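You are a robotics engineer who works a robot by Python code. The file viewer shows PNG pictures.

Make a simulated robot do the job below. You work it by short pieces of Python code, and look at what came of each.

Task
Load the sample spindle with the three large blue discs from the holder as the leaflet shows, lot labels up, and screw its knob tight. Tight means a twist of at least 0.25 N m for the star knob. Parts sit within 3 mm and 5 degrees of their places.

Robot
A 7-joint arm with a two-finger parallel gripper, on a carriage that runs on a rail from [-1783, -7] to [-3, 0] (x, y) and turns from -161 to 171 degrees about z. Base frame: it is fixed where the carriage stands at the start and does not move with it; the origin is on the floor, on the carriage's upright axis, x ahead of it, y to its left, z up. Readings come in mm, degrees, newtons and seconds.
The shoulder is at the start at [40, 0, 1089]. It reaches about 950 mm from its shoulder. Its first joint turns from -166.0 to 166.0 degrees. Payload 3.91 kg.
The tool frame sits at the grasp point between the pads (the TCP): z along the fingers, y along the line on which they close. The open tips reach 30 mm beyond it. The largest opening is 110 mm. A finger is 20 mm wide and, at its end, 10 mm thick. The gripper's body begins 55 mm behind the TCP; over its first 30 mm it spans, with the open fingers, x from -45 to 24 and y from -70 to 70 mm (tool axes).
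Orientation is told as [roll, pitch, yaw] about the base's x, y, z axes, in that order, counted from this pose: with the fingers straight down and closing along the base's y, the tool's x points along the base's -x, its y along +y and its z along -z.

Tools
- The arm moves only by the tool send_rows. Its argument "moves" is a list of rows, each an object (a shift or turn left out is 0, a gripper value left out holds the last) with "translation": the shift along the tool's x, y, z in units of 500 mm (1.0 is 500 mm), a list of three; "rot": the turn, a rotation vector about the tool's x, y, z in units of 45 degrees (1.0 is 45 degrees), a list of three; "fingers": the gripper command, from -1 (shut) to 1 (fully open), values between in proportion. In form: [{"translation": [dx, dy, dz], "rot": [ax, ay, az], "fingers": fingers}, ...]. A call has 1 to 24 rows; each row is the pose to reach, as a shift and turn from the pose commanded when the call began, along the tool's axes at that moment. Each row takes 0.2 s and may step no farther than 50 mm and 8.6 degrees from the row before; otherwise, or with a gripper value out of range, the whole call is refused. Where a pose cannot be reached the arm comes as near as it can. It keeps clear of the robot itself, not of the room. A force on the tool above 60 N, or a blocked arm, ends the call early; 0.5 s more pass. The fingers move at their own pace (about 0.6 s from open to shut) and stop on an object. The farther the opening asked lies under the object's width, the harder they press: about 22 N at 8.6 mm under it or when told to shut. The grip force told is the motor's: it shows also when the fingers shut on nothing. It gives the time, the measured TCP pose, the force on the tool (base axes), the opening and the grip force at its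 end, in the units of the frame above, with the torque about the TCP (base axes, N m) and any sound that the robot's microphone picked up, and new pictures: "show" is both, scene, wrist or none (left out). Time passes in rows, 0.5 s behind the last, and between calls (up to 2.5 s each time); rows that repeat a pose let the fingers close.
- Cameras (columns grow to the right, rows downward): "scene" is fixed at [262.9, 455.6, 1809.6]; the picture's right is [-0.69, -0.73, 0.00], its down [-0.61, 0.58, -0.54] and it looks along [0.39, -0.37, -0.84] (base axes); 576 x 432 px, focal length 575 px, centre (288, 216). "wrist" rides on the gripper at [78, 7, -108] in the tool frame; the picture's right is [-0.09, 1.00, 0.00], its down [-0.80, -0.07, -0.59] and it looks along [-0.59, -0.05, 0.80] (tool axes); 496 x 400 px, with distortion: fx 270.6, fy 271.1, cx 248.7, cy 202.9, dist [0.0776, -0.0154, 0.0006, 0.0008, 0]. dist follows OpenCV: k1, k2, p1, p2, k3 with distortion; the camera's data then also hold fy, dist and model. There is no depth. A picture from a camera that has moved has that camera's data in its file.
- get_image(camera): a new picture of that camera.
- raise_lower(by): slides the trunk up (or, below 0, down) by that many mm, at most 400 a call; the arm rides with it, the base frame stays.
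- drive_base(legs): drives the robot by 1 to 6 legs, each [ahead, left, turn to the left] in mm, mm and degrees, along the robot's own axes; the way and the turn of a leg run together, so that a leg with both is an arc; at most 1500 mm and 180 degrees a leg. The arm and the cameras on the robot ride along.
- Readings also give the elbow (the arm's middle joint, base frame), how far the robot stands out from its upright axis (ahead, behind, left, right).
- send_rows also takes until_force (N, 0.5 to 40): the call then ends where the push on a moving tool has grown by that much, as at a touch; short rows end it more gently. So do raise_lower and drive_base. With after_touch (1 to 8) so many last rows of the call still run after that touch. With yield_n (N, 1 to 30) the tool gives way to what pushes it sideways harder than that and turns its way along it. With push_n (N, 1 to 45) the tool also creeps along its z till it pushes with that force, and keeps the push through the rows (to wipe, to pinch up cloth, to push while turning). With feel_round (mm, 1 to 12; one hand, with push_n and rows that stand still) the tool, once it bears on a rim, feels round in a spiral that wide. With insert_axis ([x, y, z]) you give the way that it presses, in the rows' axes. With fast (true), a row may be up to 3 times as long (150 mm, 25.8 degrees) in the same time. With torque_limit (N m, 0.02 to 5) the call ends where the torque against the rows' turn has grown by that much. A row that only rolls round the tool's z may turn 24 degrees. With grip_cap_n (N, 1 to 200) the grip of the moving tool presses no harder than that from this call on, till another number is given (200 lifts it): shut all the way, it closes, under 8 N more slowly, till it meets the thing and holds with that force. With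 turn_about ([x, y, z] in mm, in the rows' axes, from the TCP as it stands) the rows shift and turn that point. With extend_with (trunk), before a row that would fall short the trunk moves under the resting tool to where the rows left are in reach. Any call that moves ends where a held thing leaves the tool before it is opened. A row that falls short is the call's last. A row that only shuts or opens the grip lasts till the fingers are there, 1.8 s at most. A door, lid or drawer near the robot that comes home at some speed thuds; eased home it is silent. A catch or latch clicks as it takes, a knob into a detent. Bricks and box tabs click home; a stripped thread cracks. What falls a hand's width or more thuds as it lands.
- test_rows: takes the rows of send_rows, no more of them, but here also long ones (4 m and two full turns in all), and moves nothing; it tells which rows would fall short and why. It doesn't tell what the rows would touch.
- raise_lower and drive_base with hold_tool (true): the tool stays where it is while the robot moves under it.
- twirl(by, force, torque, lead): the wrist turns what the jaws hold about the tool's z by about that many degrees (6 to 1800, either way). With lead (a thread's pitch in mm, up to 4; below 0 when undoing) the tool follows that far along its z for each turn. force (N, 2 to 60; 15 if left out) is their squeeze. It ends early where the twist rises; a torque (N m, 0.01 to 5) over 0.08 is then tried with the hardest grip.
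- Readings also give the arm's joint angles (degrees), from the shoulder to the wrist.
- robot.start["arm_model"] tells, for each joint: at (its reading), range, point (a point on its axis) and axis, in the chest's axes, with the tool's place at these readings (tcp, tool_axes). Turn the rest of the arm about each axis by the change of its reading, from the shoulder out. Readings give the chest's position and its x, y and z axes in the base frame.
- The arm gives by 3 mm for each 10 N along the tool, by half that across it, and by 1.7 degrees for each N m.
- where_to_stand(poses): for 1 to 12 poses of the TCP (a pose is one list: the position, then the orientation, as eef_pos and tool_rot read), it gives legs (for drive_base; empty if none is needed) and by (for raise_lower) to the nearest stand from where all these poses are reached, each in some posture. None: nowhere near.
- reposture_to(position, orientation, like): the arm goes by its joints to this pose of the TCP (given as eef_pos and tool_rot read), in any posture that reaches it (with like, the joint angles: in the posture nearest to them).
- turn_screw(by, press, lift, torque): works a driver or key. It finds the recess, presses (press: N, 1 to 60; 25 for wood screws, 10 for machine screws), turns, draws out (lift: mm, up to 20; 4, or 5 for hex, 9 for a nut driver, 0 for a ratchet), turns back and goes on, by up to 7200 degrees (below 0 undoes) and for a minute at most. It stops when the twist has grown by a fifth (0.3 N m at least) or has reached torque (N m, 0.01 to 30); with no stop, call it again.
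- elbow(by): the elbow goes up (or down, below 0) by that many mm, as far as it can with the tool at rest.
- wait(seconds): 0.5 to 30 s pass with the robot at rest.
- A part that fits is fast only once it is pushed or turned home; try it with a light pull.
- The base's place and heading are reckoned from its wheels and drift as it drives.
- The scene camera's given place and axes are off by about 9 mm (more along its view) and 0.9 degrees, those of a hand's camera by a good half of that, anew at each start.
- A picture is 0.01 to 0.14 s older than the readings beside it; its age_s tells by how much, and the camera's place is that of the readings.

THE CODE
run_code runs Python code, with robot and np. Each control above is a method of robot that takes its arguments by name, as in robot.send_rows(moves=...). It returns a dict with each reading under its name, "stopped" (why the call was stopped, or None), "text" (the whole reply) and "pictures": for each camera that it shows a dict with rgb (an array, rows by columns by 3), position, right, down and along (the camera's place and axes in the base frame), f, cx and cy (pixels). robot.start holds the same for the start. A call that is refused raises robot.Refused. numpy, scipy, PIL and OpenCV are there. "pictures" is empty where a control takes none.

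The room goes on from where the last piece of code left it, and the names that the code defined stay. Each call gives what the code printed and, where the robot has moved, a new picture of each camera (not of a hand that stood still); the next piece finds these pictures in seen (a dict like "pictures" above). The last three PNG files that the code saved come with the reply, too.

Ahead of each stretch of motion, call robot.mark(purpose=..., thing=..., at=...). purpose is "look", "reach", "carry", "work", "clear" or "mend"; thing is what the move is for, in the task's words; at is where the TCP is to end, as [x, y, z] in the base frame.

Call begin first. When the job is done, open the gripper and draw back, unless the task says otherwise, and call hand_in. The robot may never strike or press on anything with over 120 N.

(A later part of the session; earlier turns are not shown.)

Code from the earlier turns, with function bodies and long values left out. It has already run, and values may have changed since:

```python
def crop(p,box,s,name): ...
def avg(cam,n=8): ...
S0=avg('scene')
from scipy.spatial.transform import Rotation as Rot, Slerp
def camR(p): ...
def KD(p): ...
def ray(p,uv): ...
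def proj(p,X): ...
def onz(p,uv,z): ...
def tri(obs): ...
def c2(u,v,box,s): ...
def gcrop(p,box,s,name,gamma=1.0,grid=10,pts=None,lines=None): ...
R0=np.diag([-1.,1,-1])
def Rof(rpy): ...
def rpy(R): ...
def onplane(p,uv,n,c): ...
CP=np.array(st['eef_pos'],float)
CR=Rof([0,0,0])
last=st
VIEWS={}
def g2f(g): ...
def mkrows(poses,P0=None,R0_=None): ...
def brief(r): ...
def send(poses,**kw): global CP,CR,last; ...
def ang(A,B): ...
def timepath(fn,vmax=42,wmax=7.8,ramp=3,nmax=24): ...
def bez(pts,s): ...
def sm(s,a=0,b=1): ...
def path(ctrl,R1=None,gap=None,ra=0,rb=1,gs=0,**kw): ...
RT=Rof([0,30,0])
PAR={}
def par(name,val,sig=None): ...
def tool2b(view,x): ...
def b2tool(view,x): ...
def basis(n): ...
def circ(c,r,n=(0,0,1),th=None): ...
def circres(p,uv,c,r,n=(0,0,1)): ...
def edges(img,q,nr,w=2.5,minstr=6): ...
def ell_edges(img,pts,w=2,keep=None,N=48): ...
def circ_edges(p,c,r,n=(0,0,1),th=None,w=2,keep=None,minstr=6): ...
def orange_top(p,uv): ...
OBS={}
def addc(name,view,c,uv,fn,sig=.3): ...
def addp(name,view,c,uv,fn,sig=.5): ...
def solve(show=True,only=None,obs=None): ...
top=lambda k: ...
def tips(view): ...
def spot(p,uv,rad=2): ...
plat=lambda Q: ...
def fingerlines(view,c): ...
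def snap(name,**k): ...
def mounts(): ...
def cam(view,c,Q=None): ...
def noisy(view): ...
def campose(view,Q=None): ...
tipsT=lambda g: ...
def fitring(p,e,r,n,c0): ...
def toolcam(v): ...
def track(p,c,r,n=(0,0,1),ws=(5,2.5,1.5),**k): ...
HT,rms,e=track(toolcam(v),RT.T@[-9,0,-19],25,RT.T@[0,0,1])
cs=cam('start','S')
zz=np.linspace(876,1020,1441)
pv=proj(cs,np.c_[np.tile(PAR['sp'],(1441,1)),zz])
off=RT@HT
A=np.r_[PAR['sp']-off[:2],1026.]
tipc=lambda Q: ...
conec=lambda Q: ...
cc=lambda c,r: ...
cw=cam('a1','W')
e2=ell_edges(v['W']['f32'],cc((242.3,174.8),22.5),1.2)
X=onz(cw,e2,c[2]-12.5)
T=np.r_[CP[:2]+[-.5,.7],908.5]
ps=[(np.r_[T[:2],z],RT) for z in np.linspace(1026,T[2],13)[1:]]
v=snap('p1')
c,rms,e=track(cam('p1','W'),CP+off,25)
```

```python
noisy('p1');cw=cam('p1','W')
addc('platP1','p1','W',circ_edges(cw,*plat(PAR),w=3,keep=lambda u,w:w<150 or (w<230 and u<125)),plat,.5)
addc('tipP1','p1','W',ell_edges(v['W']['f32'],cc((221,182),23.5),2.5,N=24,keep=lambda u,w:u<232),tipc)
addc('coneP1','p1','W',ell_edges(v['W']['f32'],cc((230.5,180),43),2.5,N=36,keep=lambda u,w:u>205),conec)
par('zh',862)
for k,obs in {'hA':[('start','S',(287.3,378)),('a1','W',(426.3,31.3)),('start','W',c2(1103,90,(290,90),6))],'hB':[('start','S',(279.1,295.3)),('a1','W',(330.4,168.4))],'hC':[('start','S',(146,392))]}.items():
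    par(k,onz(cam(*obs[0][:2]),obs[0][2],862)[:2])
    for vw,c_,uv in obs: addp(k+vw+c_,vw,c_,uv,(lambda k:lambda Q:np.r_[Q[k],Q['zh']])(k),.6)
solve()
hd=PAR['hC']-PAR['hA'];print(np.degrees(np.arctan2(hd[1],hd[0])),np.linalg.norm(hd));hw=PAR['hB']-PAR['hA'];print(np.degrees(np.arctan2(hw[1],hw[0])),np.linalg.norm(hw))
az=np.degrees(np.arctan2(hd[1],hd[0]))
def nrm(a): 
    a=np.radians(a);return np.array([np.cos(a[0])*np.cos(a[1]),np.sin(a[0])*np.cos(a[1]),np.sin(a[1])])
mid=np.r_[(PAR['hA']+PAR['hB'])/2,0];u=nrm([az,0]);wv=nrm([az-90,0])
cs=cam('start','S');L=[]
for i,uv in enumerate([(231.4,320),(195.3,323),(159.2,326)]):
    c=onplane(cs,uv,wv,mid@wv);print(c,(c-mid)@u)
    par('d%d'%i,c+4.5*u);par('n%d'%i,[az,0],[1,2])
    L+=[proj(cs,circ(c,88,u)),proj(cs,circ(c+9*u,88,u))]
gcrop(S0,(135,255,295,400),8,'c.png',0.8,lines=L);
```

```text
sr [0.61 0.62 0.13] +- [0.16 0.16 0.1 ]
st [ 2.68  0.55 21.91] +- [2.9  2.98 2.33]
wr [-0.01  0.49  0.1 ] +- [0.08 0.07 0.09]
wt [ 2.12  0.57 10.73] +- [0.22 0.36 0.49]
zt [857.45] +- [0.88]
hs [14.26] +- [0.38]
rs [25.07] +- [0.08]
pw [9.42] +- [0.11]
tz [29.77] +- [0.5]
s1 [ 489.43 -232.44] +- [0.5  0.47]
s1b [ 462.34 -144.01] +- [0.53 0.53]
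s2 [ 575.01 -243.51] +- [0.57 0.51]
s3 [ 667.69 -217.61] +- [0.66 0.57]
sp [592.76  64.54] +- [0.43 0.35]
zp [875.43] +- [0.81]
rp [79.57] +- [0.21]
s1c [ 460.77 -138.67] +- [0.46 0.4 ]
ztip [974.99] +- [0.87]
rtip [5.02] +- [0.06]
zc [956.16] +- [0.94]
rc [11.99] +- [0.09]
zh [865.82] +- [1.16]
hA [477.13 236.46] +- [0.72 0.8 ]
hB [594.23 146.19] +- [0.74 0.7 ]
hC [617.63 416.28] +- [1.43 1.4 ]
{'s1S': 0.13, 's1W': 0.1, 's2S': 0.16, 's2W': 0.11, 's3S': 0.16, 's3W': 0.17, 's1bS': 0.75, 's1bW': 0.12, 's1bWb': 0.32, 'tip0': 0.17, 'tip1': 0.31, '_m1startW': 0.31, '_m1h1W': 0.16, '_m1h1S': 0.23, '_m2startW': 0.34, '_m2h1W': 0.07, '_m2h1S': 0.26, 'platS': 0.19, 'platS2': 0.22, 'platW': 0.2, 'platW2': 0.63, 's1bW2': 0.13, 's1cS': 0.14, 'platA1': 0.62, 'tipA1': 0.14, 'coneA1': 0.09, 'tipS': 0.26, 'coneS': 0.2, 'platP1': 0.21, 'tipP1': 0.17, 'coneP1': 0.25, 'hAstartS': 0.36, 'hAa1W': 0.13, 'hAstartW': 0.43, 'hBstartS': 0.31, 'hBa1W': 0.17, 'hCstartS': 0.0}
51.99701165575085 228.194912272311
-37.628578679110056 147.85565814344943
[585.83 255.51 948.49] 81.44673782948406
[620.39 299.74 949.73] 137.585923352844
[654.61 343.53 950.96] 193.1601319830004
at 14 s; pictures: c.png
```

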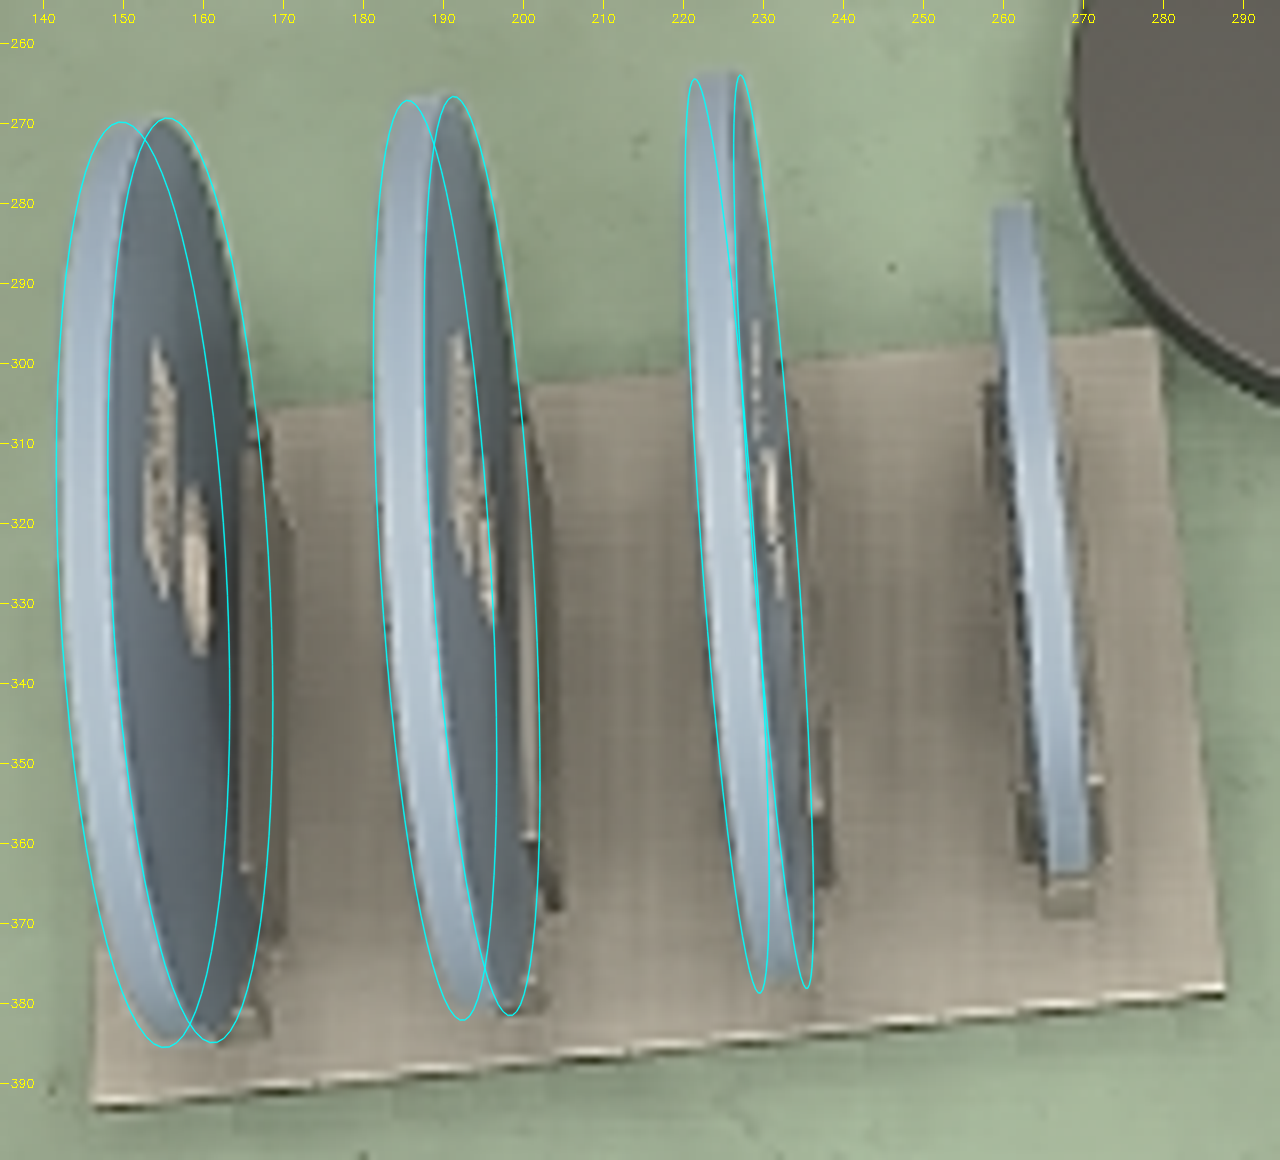

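```python
AM=robot.start['arm_model'];AX=np.array(AM['axis']);PT=np.array(AM['point']);QA=np.array(AM['at']);RG=np.array(AM['range'])
def fk(q,chest=(0,0,1089.6)):
    R=np.eye(3);t=np.array(chest,float);pts=[];axs=[]
    for a,p,d in zip(AX,PT,np.radians(np.array(q)-QA)):
        pts.append(R@p+t);axs.append(R@a)
        Ri=Rot.from_rotvec(a/np.linalg.norm(a)*d).as_matrix();t=t+R@(p-Ri@p);R=R@Ri
    return R@AM['tcp']+t,R@np.array(AM['tool_axes']).T,np.array(pts),np.array(axs)
def ik(q,P,R,it=30):
    q=np.array(q,float)
    for i in range(it):
        p,r_,pts,axs=fk(q);e=np.r_[(P-p)/300,Rot.from_matrix(R@r_.T).as_rotvec()]
        if np.linalg.norm(e)<1e-4:break
        J=np.r_[np.cross(axs,p-pts).T/300,axs.T];dq=J.T@np.linalg.solve(J@J.T+1e-4*np.eye(6),e)
        q+=np.degrees(dq)*min(1,.1/np.abs(dq).max())
    return q
print(fk(last['joint angles'])[0],last['eef_pos'])
Rz=lambda a:Rot.from_euler('z',a,degrees=True).as_matrix()
Rx=lambda a:Rot.from_euler('x',a,degrees=True).as_matrix()
def Rdisc(yaw,tilt): return Rz(yaw)@Rx(-tilt)@R0
YG=52.2-90;RG_=Rdisc(YG,0);print(RG_,Rdisc(90,90))
SP=PAR['sp'].copy()
for psi in (0,-10,-20,-30):
    G=np.r_[PAR['d0'][:2],1047];Re=Rdisc(90+psi,90);E=np.r_[SP,1005]-95*Re[:,2]
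    seq=[(CP+[0,0,130],RT),(G+[0,0,50],RG_),(G,RG_),(G+[0,0,80],RG_)]+[(bez([G+[0,0,80],G+[-30,-30,190],E+[0,30,150],E],s),Rdisc(YG+(90+psi-YG)*s,90*s)) for s in np.linspace(0,1,11)[1:]]+[(E+[0,0,-92],Re),(E+[0,0,-92]-35*Re[:,2],Re)]
    print(psi,robot.test_rows(moves=mkrows(seq))['text'])
    q=last['joint angles']
    for i,(P_,R_) in enumerate(seq):
        q=ik(q,P_,R_)
        if i in(2,6,9,13,14,15):print('  ',q.round(0),fk(q)[2][3].round(0))
def box(view,x,y,z):
    P_,R_=campose(view);c=cam(view,'S');L=[]
    for zz in z: L.append(proj(c,P_+np.array([[x[0],y[0],zz],[x[1],y[0],zz],[x[1],y[1],zz],[x[0],y[1],zz],[x[0],y[0],zz]])@R_.T))
    return L
gcrop(S0,(490,80,576,190),9,'a.png',0.6,lines=box('start',(-24,24),(-55,55),(-57,-72,-100)))
gcrop(VIEWS['a1']['S'],(245,130,345,250),9,'b.png',0.6,lines=box('a1',(-24,24),(-55,55),(-57,-72,-100)));
```

```text
[602.03  64.59 908.51] [602.3, 65.0, 908.9]
[[-0.79  0.61  0.  ]
 [ 0.61  0.79  0.  ]
 [ 0.    0.   -1.  ]] [[-0. -0.  1.]
 [-1.  0. -0.]
 [ 0. -1. -0.]]
0 would fall short: row 14, 15 (row 14: joint 4 at its end (1 is at the shoulder); short by 39.0 mm and 14.0 degrees; another posture of the arm reaches the last pose; with extend_with the robot looks for a place from which the rows are in reach)
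   [-27.  38.  -3.  76.   2.  66.  62.] [ 275.  118. 1366.]
   [-32.  33.  -3.  68. -22.  93.  31.] [ 241.  124. 1389.]
   [-39.  17.  -5. 109. -60.  66.  28.] [ 155.   90. 1442.]
   [ -30.   39.  -16.  149. -163.   93.  101.] [ 277.  124. 1362.]
   [ -28.   58.  -12.  142. -158.  104.  106.] [ 346.  152. 1260.]
   [ -28.   59.  -10.  146. -155.  110.  108.] [ 348.  158. 1251.]
-10 every row is in reach
   [-27.  38.  -3.  76.   2.  66.  62.] [ 275.  118. 1366.]
   [-32.  34.  -3.  66. -21.  95.  33.] [ 246.  128. 1385.]
   [-40.  20.  -5. 104. -56.  72.  29.] [ 168.  105. 1434.]
   [ -39.   39.  -15.  145. -143.   87.   99.] [ 254.  161. 1362.]
   [ -37.   57.  -12.  139. -140.   95.  107.] [ 315.  199. 1265.]
   [ -39.   58.   -9.  143. -136.   99.  109.] [ 308.  211. 1261.]
-20 every row is in reach
   [-27.  38.  -3.  76.   2.  66.  62.] [ 275.  118. 1366.]
   [-32.  35.  -3.  64. -20.  97.  35.] [ 251.  131. 1379.]
   [-41.  24.  -6.  98. -53.  77.  30.] [ 183.  120. 1423.]
   [ -46.   40.  -15.  139. -126.   81.   94.] [ 235.  188. 1358.]
   [ -44.   56.  -12.  133. -124.   86.  103.] [ 286.  230. 1269.]
   [ -47.   56.  -10.  136. -119.   89.  105.] [ 274.  243. 1269.]
-30 every row is in reach
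   [-27.  38.  -3.  76.   2.  66.  62.] [ 275.  118. 1366.]
   [-32.  36.  -4.  62. -19.  99.  37.] [ 257.  135. 1374.]
   [-42.  27.  -6.  93. -49.  83.  32.] [ 198.  134. 1410.]
   [ -51.   41.  -16.  132. -110.   78.   86.] [ 225.  209. 1350.]
   [ -49.   57.  -13.  126. -109.   80.   95.] [ 268.  250. 1267.]
   [ -52.   56.  -11.  128. -105.   82.   96.] [ 252.  261. 1270.]
at 14 s; pictures: scene, wrist, a.png, b.png
```

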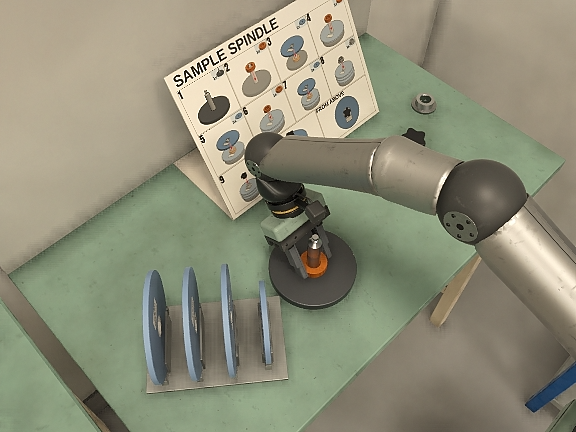

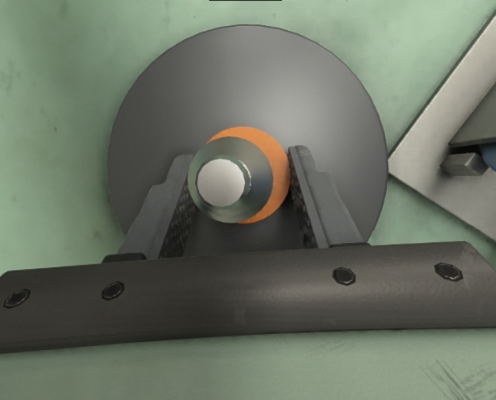

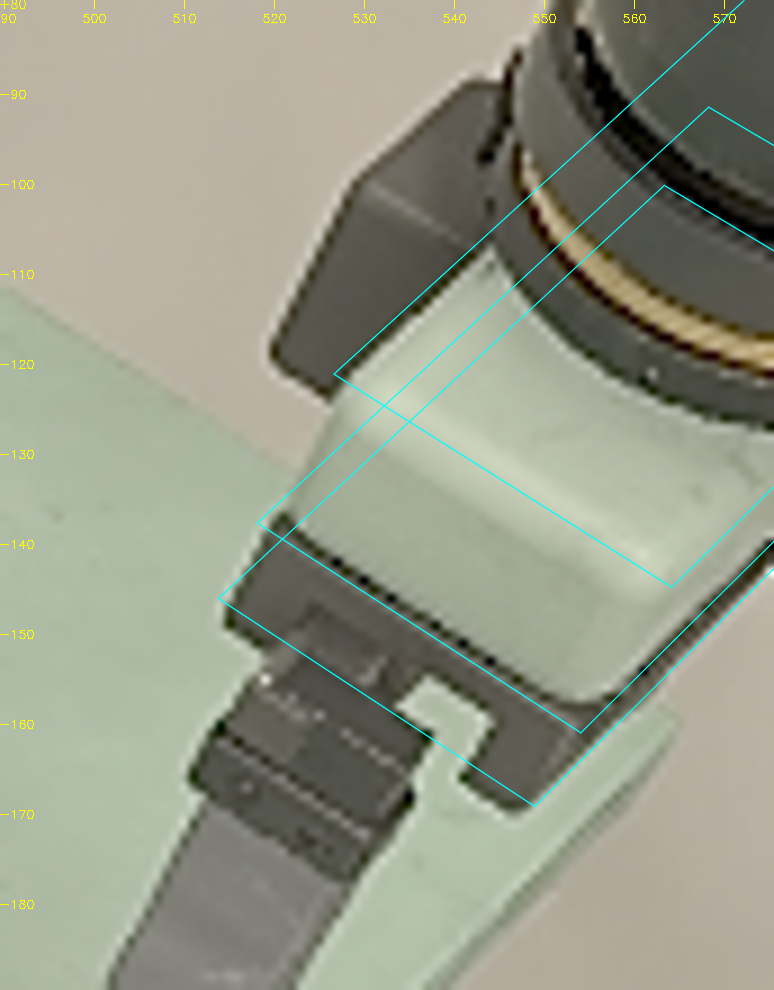

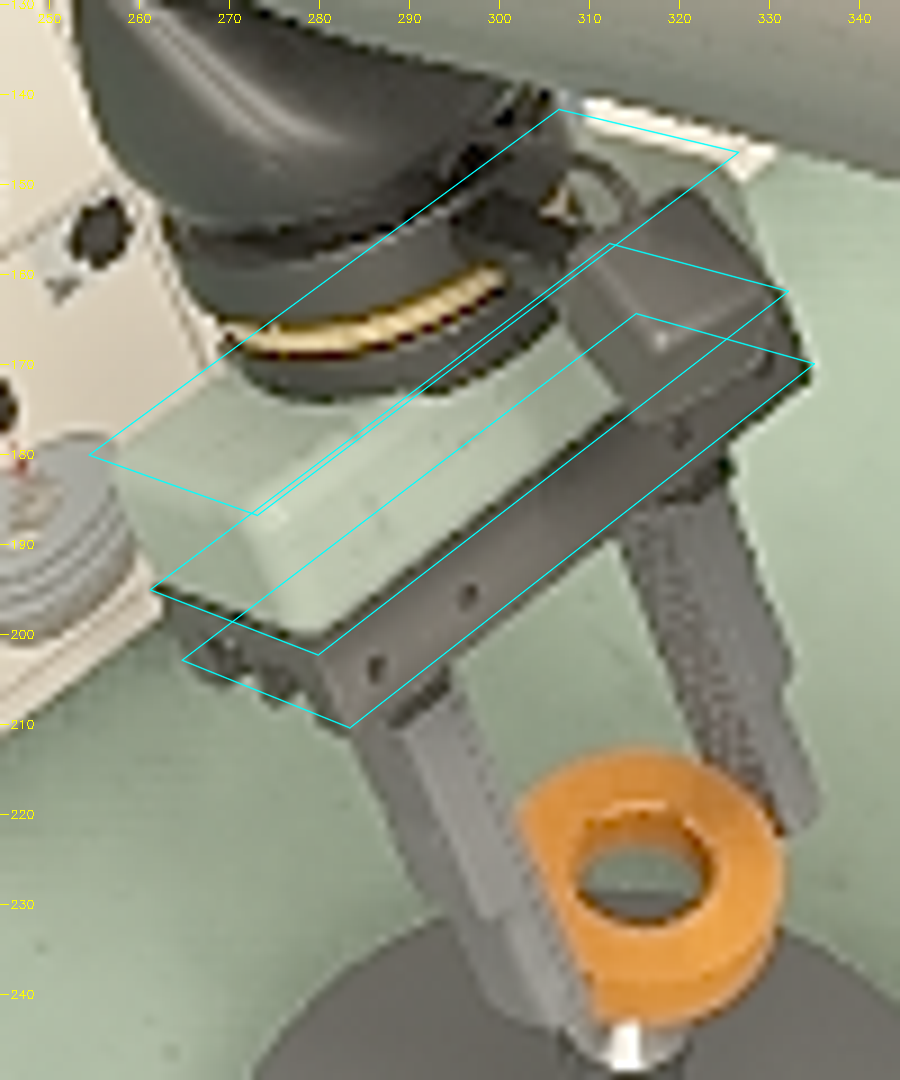

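```python
def fl(x): return [float(a) for a in x]
robot.mark(purpose='clear',thing='first orange spacer',at=fl(CP+[0,0,110]))
G=np.r_[PAR['d0'][:2],1047.]
H_=G+[0,0,38]
up=CP+[0,0,110]
ps=[(CP.copy(),RT,64)]+path([up],RT,ramp=2)
r=send(ps)
robot.mark(purpose='reach',thing='first large blue disc',at=fl(G))
ps=path([up+[0,0,90],H_+[0,-50,50],H_],RG_,gap=36,gs=.2,ramp=2)
print(len(ps));r=send(ps);v=snap('hd0')
gcrop(v['W'],(100,0,400,270),4,'a.png',.8);
```

```text
clock: 16.0 | eef_pos: [602.2, 63.5, 1018.8] | tool_rot: [0.0, 30.1, -0.2] | ft_force: [-0.1, 0.3, 0.3] | moment: [-0.01, 0.0, 0.01] | finger_gap: 63.7 | grasp_force: 0.2 | joint angles: [-3.4, 51.4, 4.3, 60.9, 0.2, 97.7, 7.1] | joints allow a turn about the tool's z of: [190.0, -200.0] | chest position: [-0.1, 0.2, 1089.5]
stopped: None  cmd [ 602.5    65.14 1018.5 ] [ 0. 30.  0.]
10
clock: 18.4 | eef_pos: [587.4, 257.6, 1085.5] | tool_rot: [-0.3, 0.1, -37.8] | ft_force: [0.6, 0.2, -0.5] | moment: [-0.03, 0.03, 0.0] | finger_gap: 35.9 | grasp_force: 0.1 | joint angles: [-26.9, 36.3, -2.8, 73.3, 1.7, 70.8, 62.0] | joints allow a turn about the tool's z of: [130.0, -260.0] | chest position: [-0.2, 0.3, 1089.6]
stopped: None  cmd [ 588.6   259.05 1085.  ] [  0.    0.  -37.8]
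at 18 s; pictures: scene, wrist, a.png
```

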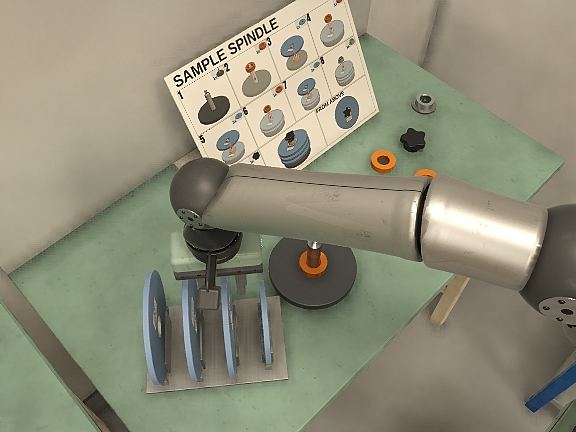

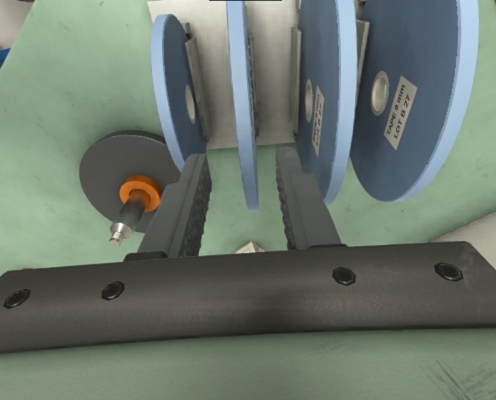

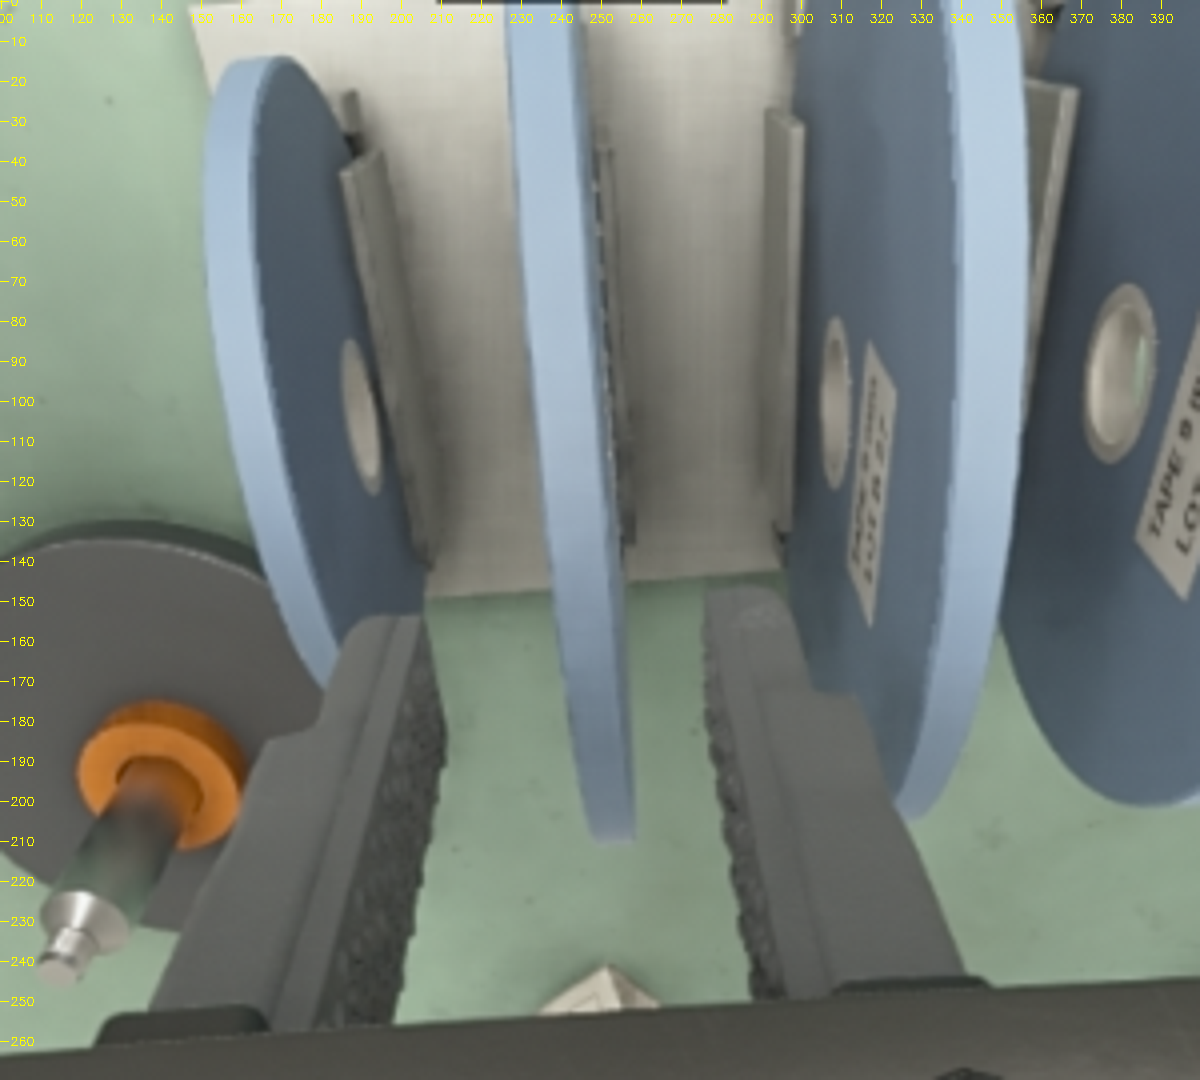

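```python
noisy('hd0');par('rd',87.3);par('td',9,.3)
TH=np.arange(0,361,2)
def polyres(p,uv,c,r,n):
    X=circ(c,r,n,TH);ok=((X-p['position'])@p['along'])/np.linalg.norm(X-p['position'],axis=1)>.55
    q=proj(p,X);a=q[:-1][ok[:-1]&ok[1:]];b=q[1:][ok[:-1]&ok[1:]];d=b-a
    e=uv[:,None]-a[None];t=np.clip((e*d).sum(2)/(d*d).sum(1),0,1);f=e-t[...,None]*d;D=np.linalg.norm(f,axis=2);i=D.argmin(1);k=np.arange(len(uv))
    return D[k,i]*np.sign(f[k,i,0]*d[i,1]-f[k,i,1]*d[i,0])
def addq(name,view,c,uv,fn,sig=.3):
    uv=np.array(uv);OBS[name]=(lambda Q:polyres(cam(view,c,Q),uv,*fn(Q)),1/sig/np.sqrt(max(1,len(uv)/10)))
face=lambda i,s,r=None:(lambda Q:(Q['d%d'%i]+s*Q['td'][0]/2*nrm(Q['n%d'%i]),Q[r or 'rd'][0],nrm(Q['n%d'%i])))
cs=cam('start','S');cw=cam('hd0','W');PS=[];PW=[]
print(circ([0,0,0],1,u,[0,90]))
for i in range(3):
    for s in(-1,1):
        e=circ_edges(cs,*face(i,s)(PAR),th=np.arange(-95,55,6),w=1.5);addq('dS%d%d'%(i,s),'start','S',e,face(i,s));PS+=list(e)
        e=circ_edges(cw,*face(i,s)(PAR),th=np.arange(-55,25,3),w=3,minstr=4);addq('dW%d%d'%(i,s),'hd0','W',e,face(i,s),.4);PW+=list(e)
for i,pts in enumerate([[(226.3,263.5),(234,377.5)],[(190.5,266.5),(197,381)],[(155,269.6),(160,384.5)]]): addq('dSe%d'%i,'start','S',pts,face(i,-1),.6);PS+=pts
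e=circ_edges(cw,*face(2,-1)(PAR),th=np.arange(35,95,4),w=3);addq('dW2e','hd0','W',e,face(2,-1));PW+=list(e)
par('rhub',16.5)
for i in(1,2):
    e=circ_edges(cw,*face(i,-1,'rhub')(PAR),th=np.arange(0,360,15),w=2.5,minstr=12);addq('hub%d'%i,'hd0','W',e,face(i,-1,'rhub'));PW+=list(e)
addp('hAhd0','hd0','W',(146.8,1.2),lambda Q:np.r_[Q['hA'],Q['zh']],.6)
addp('tiphd0','hd0','W',(114.3,242.2),lambda Q:np.r_[Q['sp'],Q['ztip']],.8)
e=circ_edges(cw,*plat(PAR),w=2.5,keep=lambda u_,w:u_<108 and w>165);addc('plathd0','hd0','W',e,plat,.4);PW+=list(e)
solve()
cs=cam('start','S');cw=cam('hd0','W')
gcrop(v['W'],(60,0,496,270),3.2,'a.png',.8,pts=PW,lines=[proj(cw,circ(*face(i,s)(PAR))) for i in range(3) for s in(-1,1)])
print(campose('hd0')[0],rpy(campose('hd0')[1]))
```

```text
[[ 0.    0.    1.  ]
 [ 0.79 -0.62  0.  ]]
sr [0.62 0.59 0.14] +- [0.13 0.12 0.09]
st [ 3.45  0.66 22.46] +- [2.07 2.39 1.89]
wr [-0.01  0.48  0.12] +- [0.07 0.06 0.08]
wt [ 2.14  0.57 10.74] +- [0.21 0.33 0.48]
zt [857.46] +- [0.87]
hs [14.26] +- [0.38]
rs [25.07] +- [0.08]
pw [9.42] +- [0.11]
tz [29.78] +- [0.48]
s1 [ 489.43 -232.4 ] +- [0.49 0.46]
s1b [ 462.4 -144. ] +- [0.52 0.52]
s2 [ 574.99 -243.5 ] +- [0.55 0.5 ]
s3 [ 667.64 -217.63] +- [0.61 0.54]
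sp [592.73  64.42] +- [0.36 0.31]
zp [875.56] +- [0.76]
rp [79.52] +- [0.19]
s1c [ 460.8  -138.68] +- [0.45 0.4 ]
ztip [974.86] +- [0.79]
rtip [5.03] +- [0.05]
zc [956.09] +- [0.86]
rc [12.] +- [0.09]
zh [865.63] +- [0.98]
hA [477.48 236.59] +- [0.55 0.54]
hB [594.28 146.04] +- [0.68 0.65]
hC [617.68 415.88] +- [1.26 1.21]
d0 [590.26 257.49 947.21] +- [0.85 0.7  1.62]
n0 [52.21  0.05] +- [0.11 0.15]
d1 [621.97 303.02 954.4 ] +- [0.68 0.46 1.53]
n1 [52.25  0.17] +- [0.12 0.12]
d2 [656.97 347.28 952.73] +- [0.71 0.52 1.28]
n2 [52.49  0.56] +- [0.11 0.12]
rd [86.95] +- [0.42]
td [8.46] +- [0.06]
rhub [16.29] +- [0.13]
{'s1S': 0.13, 's1W': 0.1, 's2S': 0.16, 's2W': 0.11, 's3S': 0.16, 's3W': 0.17, 's1bS': 0.73, 's1bW': 0.12, 's1bWb': 0.32, 'tip0': 0.18, 'tip1': 0.32, '_m1startW': 0.31, '_m1h1W': 0.17, '_m1h1S': 0.27, '_m2startW': 0.34, '_m2h1W': 0.07, '_m2h1S': 0.25, 'platS': 0.19, 'platS2': 0.22, 'platW': 0.2, 'platW2': 0.63, 's1bW2': 0.13, 's1cS': 0.14, 'platA1': 0.62, 'tipA1': 0.13, 'coneA1': 0.1, 'tipS': 0.3, 'coneS': 0.17, 'platP1': 0.22, 'tipP1': 0.17, 'coneP1': 0.25, 'hAstartS': 0.13, 'hAa1W': 0.33, 'hAstartW': 0.43, 'hBstartS': 0.38, 'hBa1W': 0.21, 'hCstartS': 0.0, 'dS0-1': 0.22, 'dW0-1': 0.57, 'dS01': 0.18, 'dW01': 0.3, 'dS1-1': 0.15, 'dW1-1': 0.88, 'dS11': 0.31, 'dW11': 0.28, 'dS2-1': 0.25, 'dW2-1': 0.62, 'dS21': 0.24, 'dW21': 0.51, 'dSe0': 1.23, 'dSe1': 0.8, 'dSe2': 0.38, 'dW2e': 0.24, 'hub1': 0.21, 'hub2': 0.55, 'hAhd0': 0.32, 'tiphd0': 0.32, 'plathd0': 0.04}
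[ 587.63  257.79 1084.55] [ -0.28  -0.   -37.82]
at 18 s; pictures: a.png
```

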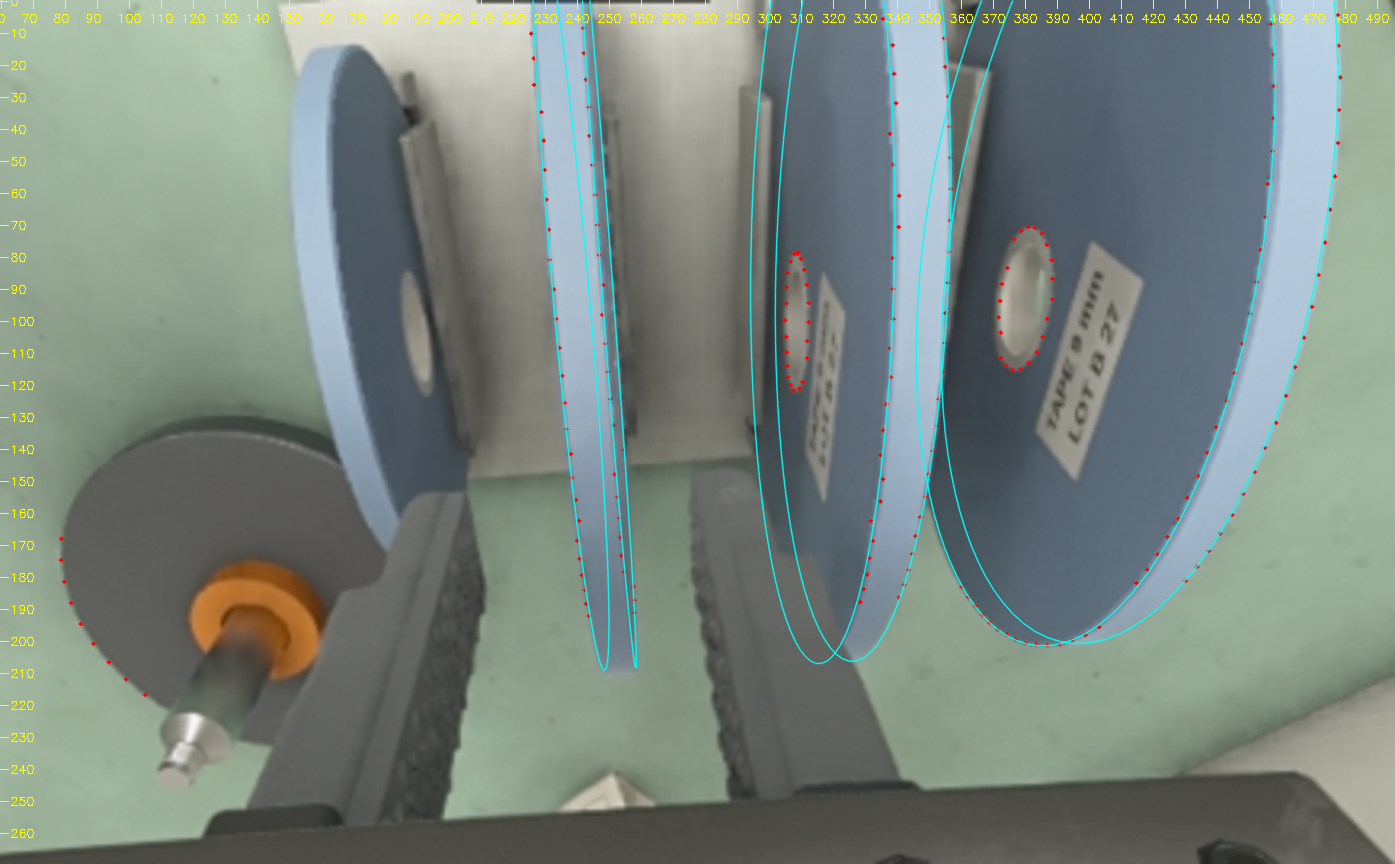

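```python
G=np.array([588.3,259.2,1047.3])
ps=path([G],RG_,vmax=20,ramp=1)+[(G,RG_,0)]
r=send(ps);v=snap('gd0')
if 5<r['finger_gap']<11 and r['grasp_force']>15:
    robot.mark(purpose='carry',thing='first large blue disc',at=[507.,104.,916.])
    r=send(path([G+[0,0,70]],RG_,vmax=28,ramp=2));v=snap('ld0')
```

```text
clock: 19.8 | eef_pos: [588.2, 259.8, 1046.2] | tool_rot: [-0.1, 0.3, -37.8] | ft_force: [-0.8, 1.0, 0.0] | moment: [0.08, -0.07, 0.02] | finger_gap: 8.8 | grasp_force: 21.9 | joint angles: [-26.9, 38.0, -2.7, 76.4, 1.9, 65.8, 61.8] | joints allow a turn about the tool's z of: [140.0, -260.0] | chest position: [-0.2, 0.2, 1089.6]
stopped: None  cmd [ 588.3  259.2 1047.3] [  0.    0.  -37.8]
clock: 21.2 | eef_pos: [588.5, 258.9, 1117.6] | tool_rot: [-0.2, 0.2, -37.8] | ft_force: [-0.2, 0.0, -1.6] | moment: [-0.03, 0.02, 0.01] | finger_gap: 8.7 | grasp_force: 21.4 | joint angles: [-26.9, 35.1, -2.9, 69.9, 1.7, 75.3, 61.9] | joints allow a turn about the tool's z of: [120.0, -260.0] | chest position: [-0.1, 0.2, 1089.5]
stopped: None  cmd [ 588.3  259.2 1117.3] [  0.    0.  -37.8]
at 21 s; pictures: scene, wrist
```

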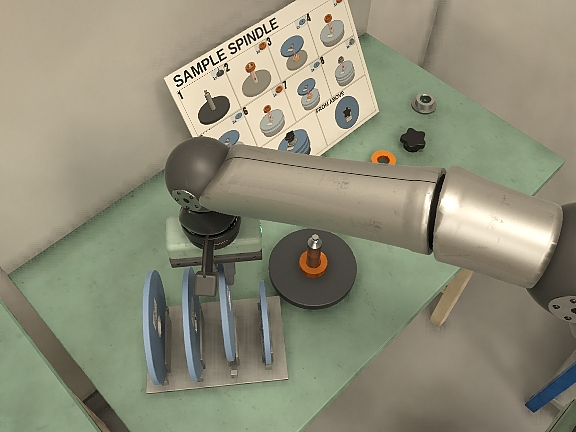

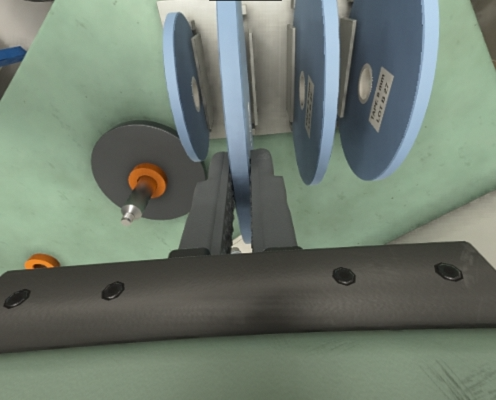

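```python
from scipy.spatial import cKDTree
SP=PAR['sp'].copy();PSI=-25;RE=Rdisc(90+PSI,90);DZ=94.3
def discpts(c,n,r): return np.vstack([circ(c,rr,n,np.arange(0,360,4)) for rr in np.linspace(r,8,10)])
cs=cam('start','S')
lb=onz(cs,[(233.5,220),(379,111)],857.5);lw=(lb[1]-lb[0])/np.linalg.norm(lb[1]-lb[0]);lt=onplane(cs,(164,77.5),lw,lb[0]@lw);print('leaflet',lb,lt)
LEAF=np.array([lb[0]+a*(lb[1]-lb[0])+b*(lt-lb[0]) for a in np.linspace(0,1,40) for b in np.linspace(0,1,30)])
DC=[np.array([588.3,259.2,953]),np.array([622.2,303,953]),np.array([656.8,347.3,953])]
OB={'small':discpts(np.r_[DC[0][:2]-56*u[:2],932],u,67),'d1':discpts(DC[1],u,87.5),'d2':discpts(DC[2],u,87.5),'shaft':np.array([[*SP,z] for z in range(875,976,5)]),'leaf':LEAF}
HELD=discpts([0,0,DZ],[0,1,0],87.5)
BODY=np.array([[x,y,z] for x in(-24,0,24) for y in np.linspace(-55,55,7) for z in(-55,-80,-105)]+[[x,y,z] for x in(60,98) for y in(-14,28) for z in(-90,-130)]+[[-55,y,z] for y in(-20,20) for z in(-70,-110)]+[[50*np.cos(t),50*np.sin(t),z] for t in np.linspace(0,6,12) for z in(-130,-170,-205,-250)])
def clear(ps,pts,names):
    out={}
    Q=[(CP,CR)]+[(p[0],p[1]) for p in ps]
    X=np.vstack([a[0]*(1-t)+b[0]*t+pts@(a[1]*(1-t)+b[1]*t).T for a,b in zip(Q,Q[1:]) for t in(.33,.66,1)])
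    for k in names: out[k]=round(float(cKDTree(OB[k]).query(X)[0].min()),1)
    out['table']=round(float(X[X[:,0]>405][:,2].min()-857.5),1)
    return out
def ease(s,a,b,e=.15):
    x=np.clip((s-a)/(b-a),0,1)
    return (x*x/(2*e) if x<e else (1-e-(1-x)**2/(2*e) if x>1-e else x-e/2))/(1-e)
def swing(zend=994):
    C0=CP+DZ*CR[:,2];C1=np.r_[SP,zend]
    def fn(s):
        k=ease(s,.13,.97,.12);R=Rdisc(YG+(90+PSI-YG)*k,90*k)
        return (bez([C0,C0+[0,0,185],C1+[0,10,135],C1],s)-DZ*R[:,2],R)
    return timepath(fn,vmax=46,wmax=8.2,ramp=2)
ps=swing();print(len(ps))
print(clear(ps,HELD,OB),clear(ps,BODY,OB))
print(robot.test_rows(moves=mkrows(ps[:24]))['text'])
q=last['joint angles']
for p in ps: q=ik(q,p[0],p[1]);print(p[0].round(0),(p[0]+DZ*p[1][:,2]).round(0),q.round(0))
```

```text
leaflet [[ 774.2    96.43  857.5 ]
 [ 770.23 -325.31  857.5 ]] [ 921.65   95.04 1123.09]
21
{'small': 36.4, 'd1': 55.2, 'd2': 111.4, 'shaft': 20.6, 'leaf': 148.2, 'table': 82.9} {'small': 71.3, 'd1': 127.0, 'd2': 148.0, 'shaft': 149.3, 'leaf': 312.4, 'table': 81.5}
every row is in reach
[ 588.  259. 1132.] [ 588.  259. 1038.] [-27.  35.  -3.  68.   2.  77.  62.]
[ 588.  255. 1162.] [ 588.  255. 1068.] [-27.  34.  -3.  65.   2.  81.  62.]
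[ 591.  244. 1198.] [ 589.  240. 1103.] [-26.  35.  -3.  57.   0.  90.  58.]
[ 595.  242. 1208.] [ 589.  231. 1115.] [-26.  39.  -3.  48.  -3.  99.  52.]
[ 598.  241. 1214.] [ 589.  221. 1122.] [-27.  43.  -3.  41.  -7. 106.  46.]
[ 598.  240. 1217.] [ 589.  211. 1128.] [-29.  46.  -4.  37. -12. 110.  40.]
[ 597.  237. 1217.] [ 590.  200. 1131.] [-31.  47.  -5.  36. -17. 111.  34.]
[ 594.  234. 1214.] [ 590.  188. 1132.] [-33.  45.  -6.  41. -21. 109.  28.]
[ 589.  229. 1209.] [ 590.  176. 1131.] [-35.  43.  -7.  48. -27. 105.  25.]
[ 583.  223. 1200.] [ 591.  164. 1128.] [-38.  40.  -7.  57. -32. 100.  22.]
[ 575.  216. 1190.] [ 591.  151. 1123.] [-40.  36.  -8.  66. -37.  94.  22.]
[ 567.  207. 1177.] [ 591.  139. 1117.] [-42.  33.  -9.  76. -43.  88.  23.]
[ 558.  197. 1162.] [ 591.  127. 1109.] [-45.  31. -10.  85. -50.  83.  26.]
[ 548.  186. 1145.] [ 592.  116. 1099.] [-47.  28. -11.  95. -58.  77.  30.]
[ 539.  173. 1127.] [ 592.  105. 1089.] [-49.  27. -12. 104. -66.  72.  37.]
[ 530.  160. 1107.] [ 592.   95. 1077.] [-51.  26. -14. 113. -77.  69.  45.]
[ 522.  146. 1085.] [ 592.   86. 1063.] [-53.  27. -15. 121. -88.  67.  56.]
[ 515.  131. 1062.] [ 592.   79. 1049.] [ -54.   30.  -17.  128. -100.   68.   68.]
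[ 510.  116. 1036.] [ 593.   72. 1031.] [ -53.   35.  -19.  134. -112.   72.   82.]
[ 507.  106. 1009.] [ 593.   66. 1009.] [ -52.   41.  -19.  136. -117.   76.   91.]
[507. 104. 994.] [593.  64. 994.] [ -52.   43.  -19.  135. -117.   77.   93.]
at 21 s; pictures: scene, wrist
```

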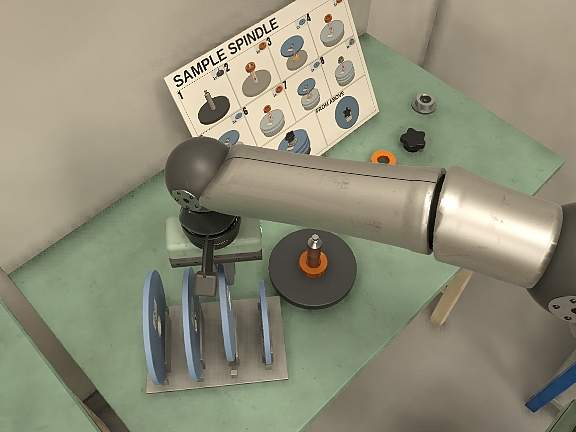

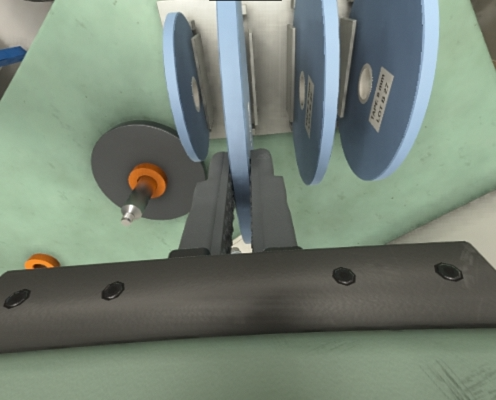

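```python
def swing(zend=1000,h0=165,h1=115,a=.13):
    C0=CP+DZ*CR[:,2];C1=np.r_[SP,zend]
    def fn(s):
        k=ease(s,a,.97,.12);R=Rdisc(YG+(90+PSI-YG)*k,90*k)
        return (bez([C0,C0+[0,0,h0],C1+[0,10,h1],C1],s)-DZ*R[:,2],R)
    return timepath(fn,vmax=46,wmax=8.,ramp=2)
ps=swing();cl=clear(ps,HELD,OB);print(len(ps),cl)
assert min(cl.values())>22
r=send(ps);v=snap('ad0')
cs=cam('ad0','S');tc=toolcam(v)
gcrop(v['S'],(245,165,385,305),8,'a.png',.8,lines=[proj(cs,circ(np.r_[SP,1004.5],87.3)),proj(cs,circ(np.r_[SP,1004.5],16.3))])
gcrop(v['W'],(130,0,430,270),4,'b.png',.8,lines=[proj(tc,circ([0,s*4.5,DZ],87.3,(0,1,0))) for s in(1,-1)]);
```

```text
21 {'small': 27.5, 'd1': 55.3, 'd2': 111.5, 'shaft': 26.2, 'leaf': 151.1, 'table': 83.0}
clock: 26.1 | eef_pos: [507.3, 104.4, 999.2] | tool_rot: [-89.9, -0.2, 64.9] | ft_force: [-0.6, 0.3, -2.0] | moment: [0.1, 0.14, -0.02] | finger_gap: 8.7 | grasp_force: 22.5 | joint angles: [-50.0, 41.8, -17.0, 135.3, -117.5, 78.1, 91.6] | joints allow a turn about the tool's z of: [90.0, -350.0] | chest position: [0.9, -1.0, 1089.5]
stopped: None  cmd [ 507.27  104.27 1000.  ] [-90.   0.  65.]
at 26 s; pictures: scene, wrist, a.png, b.png
```

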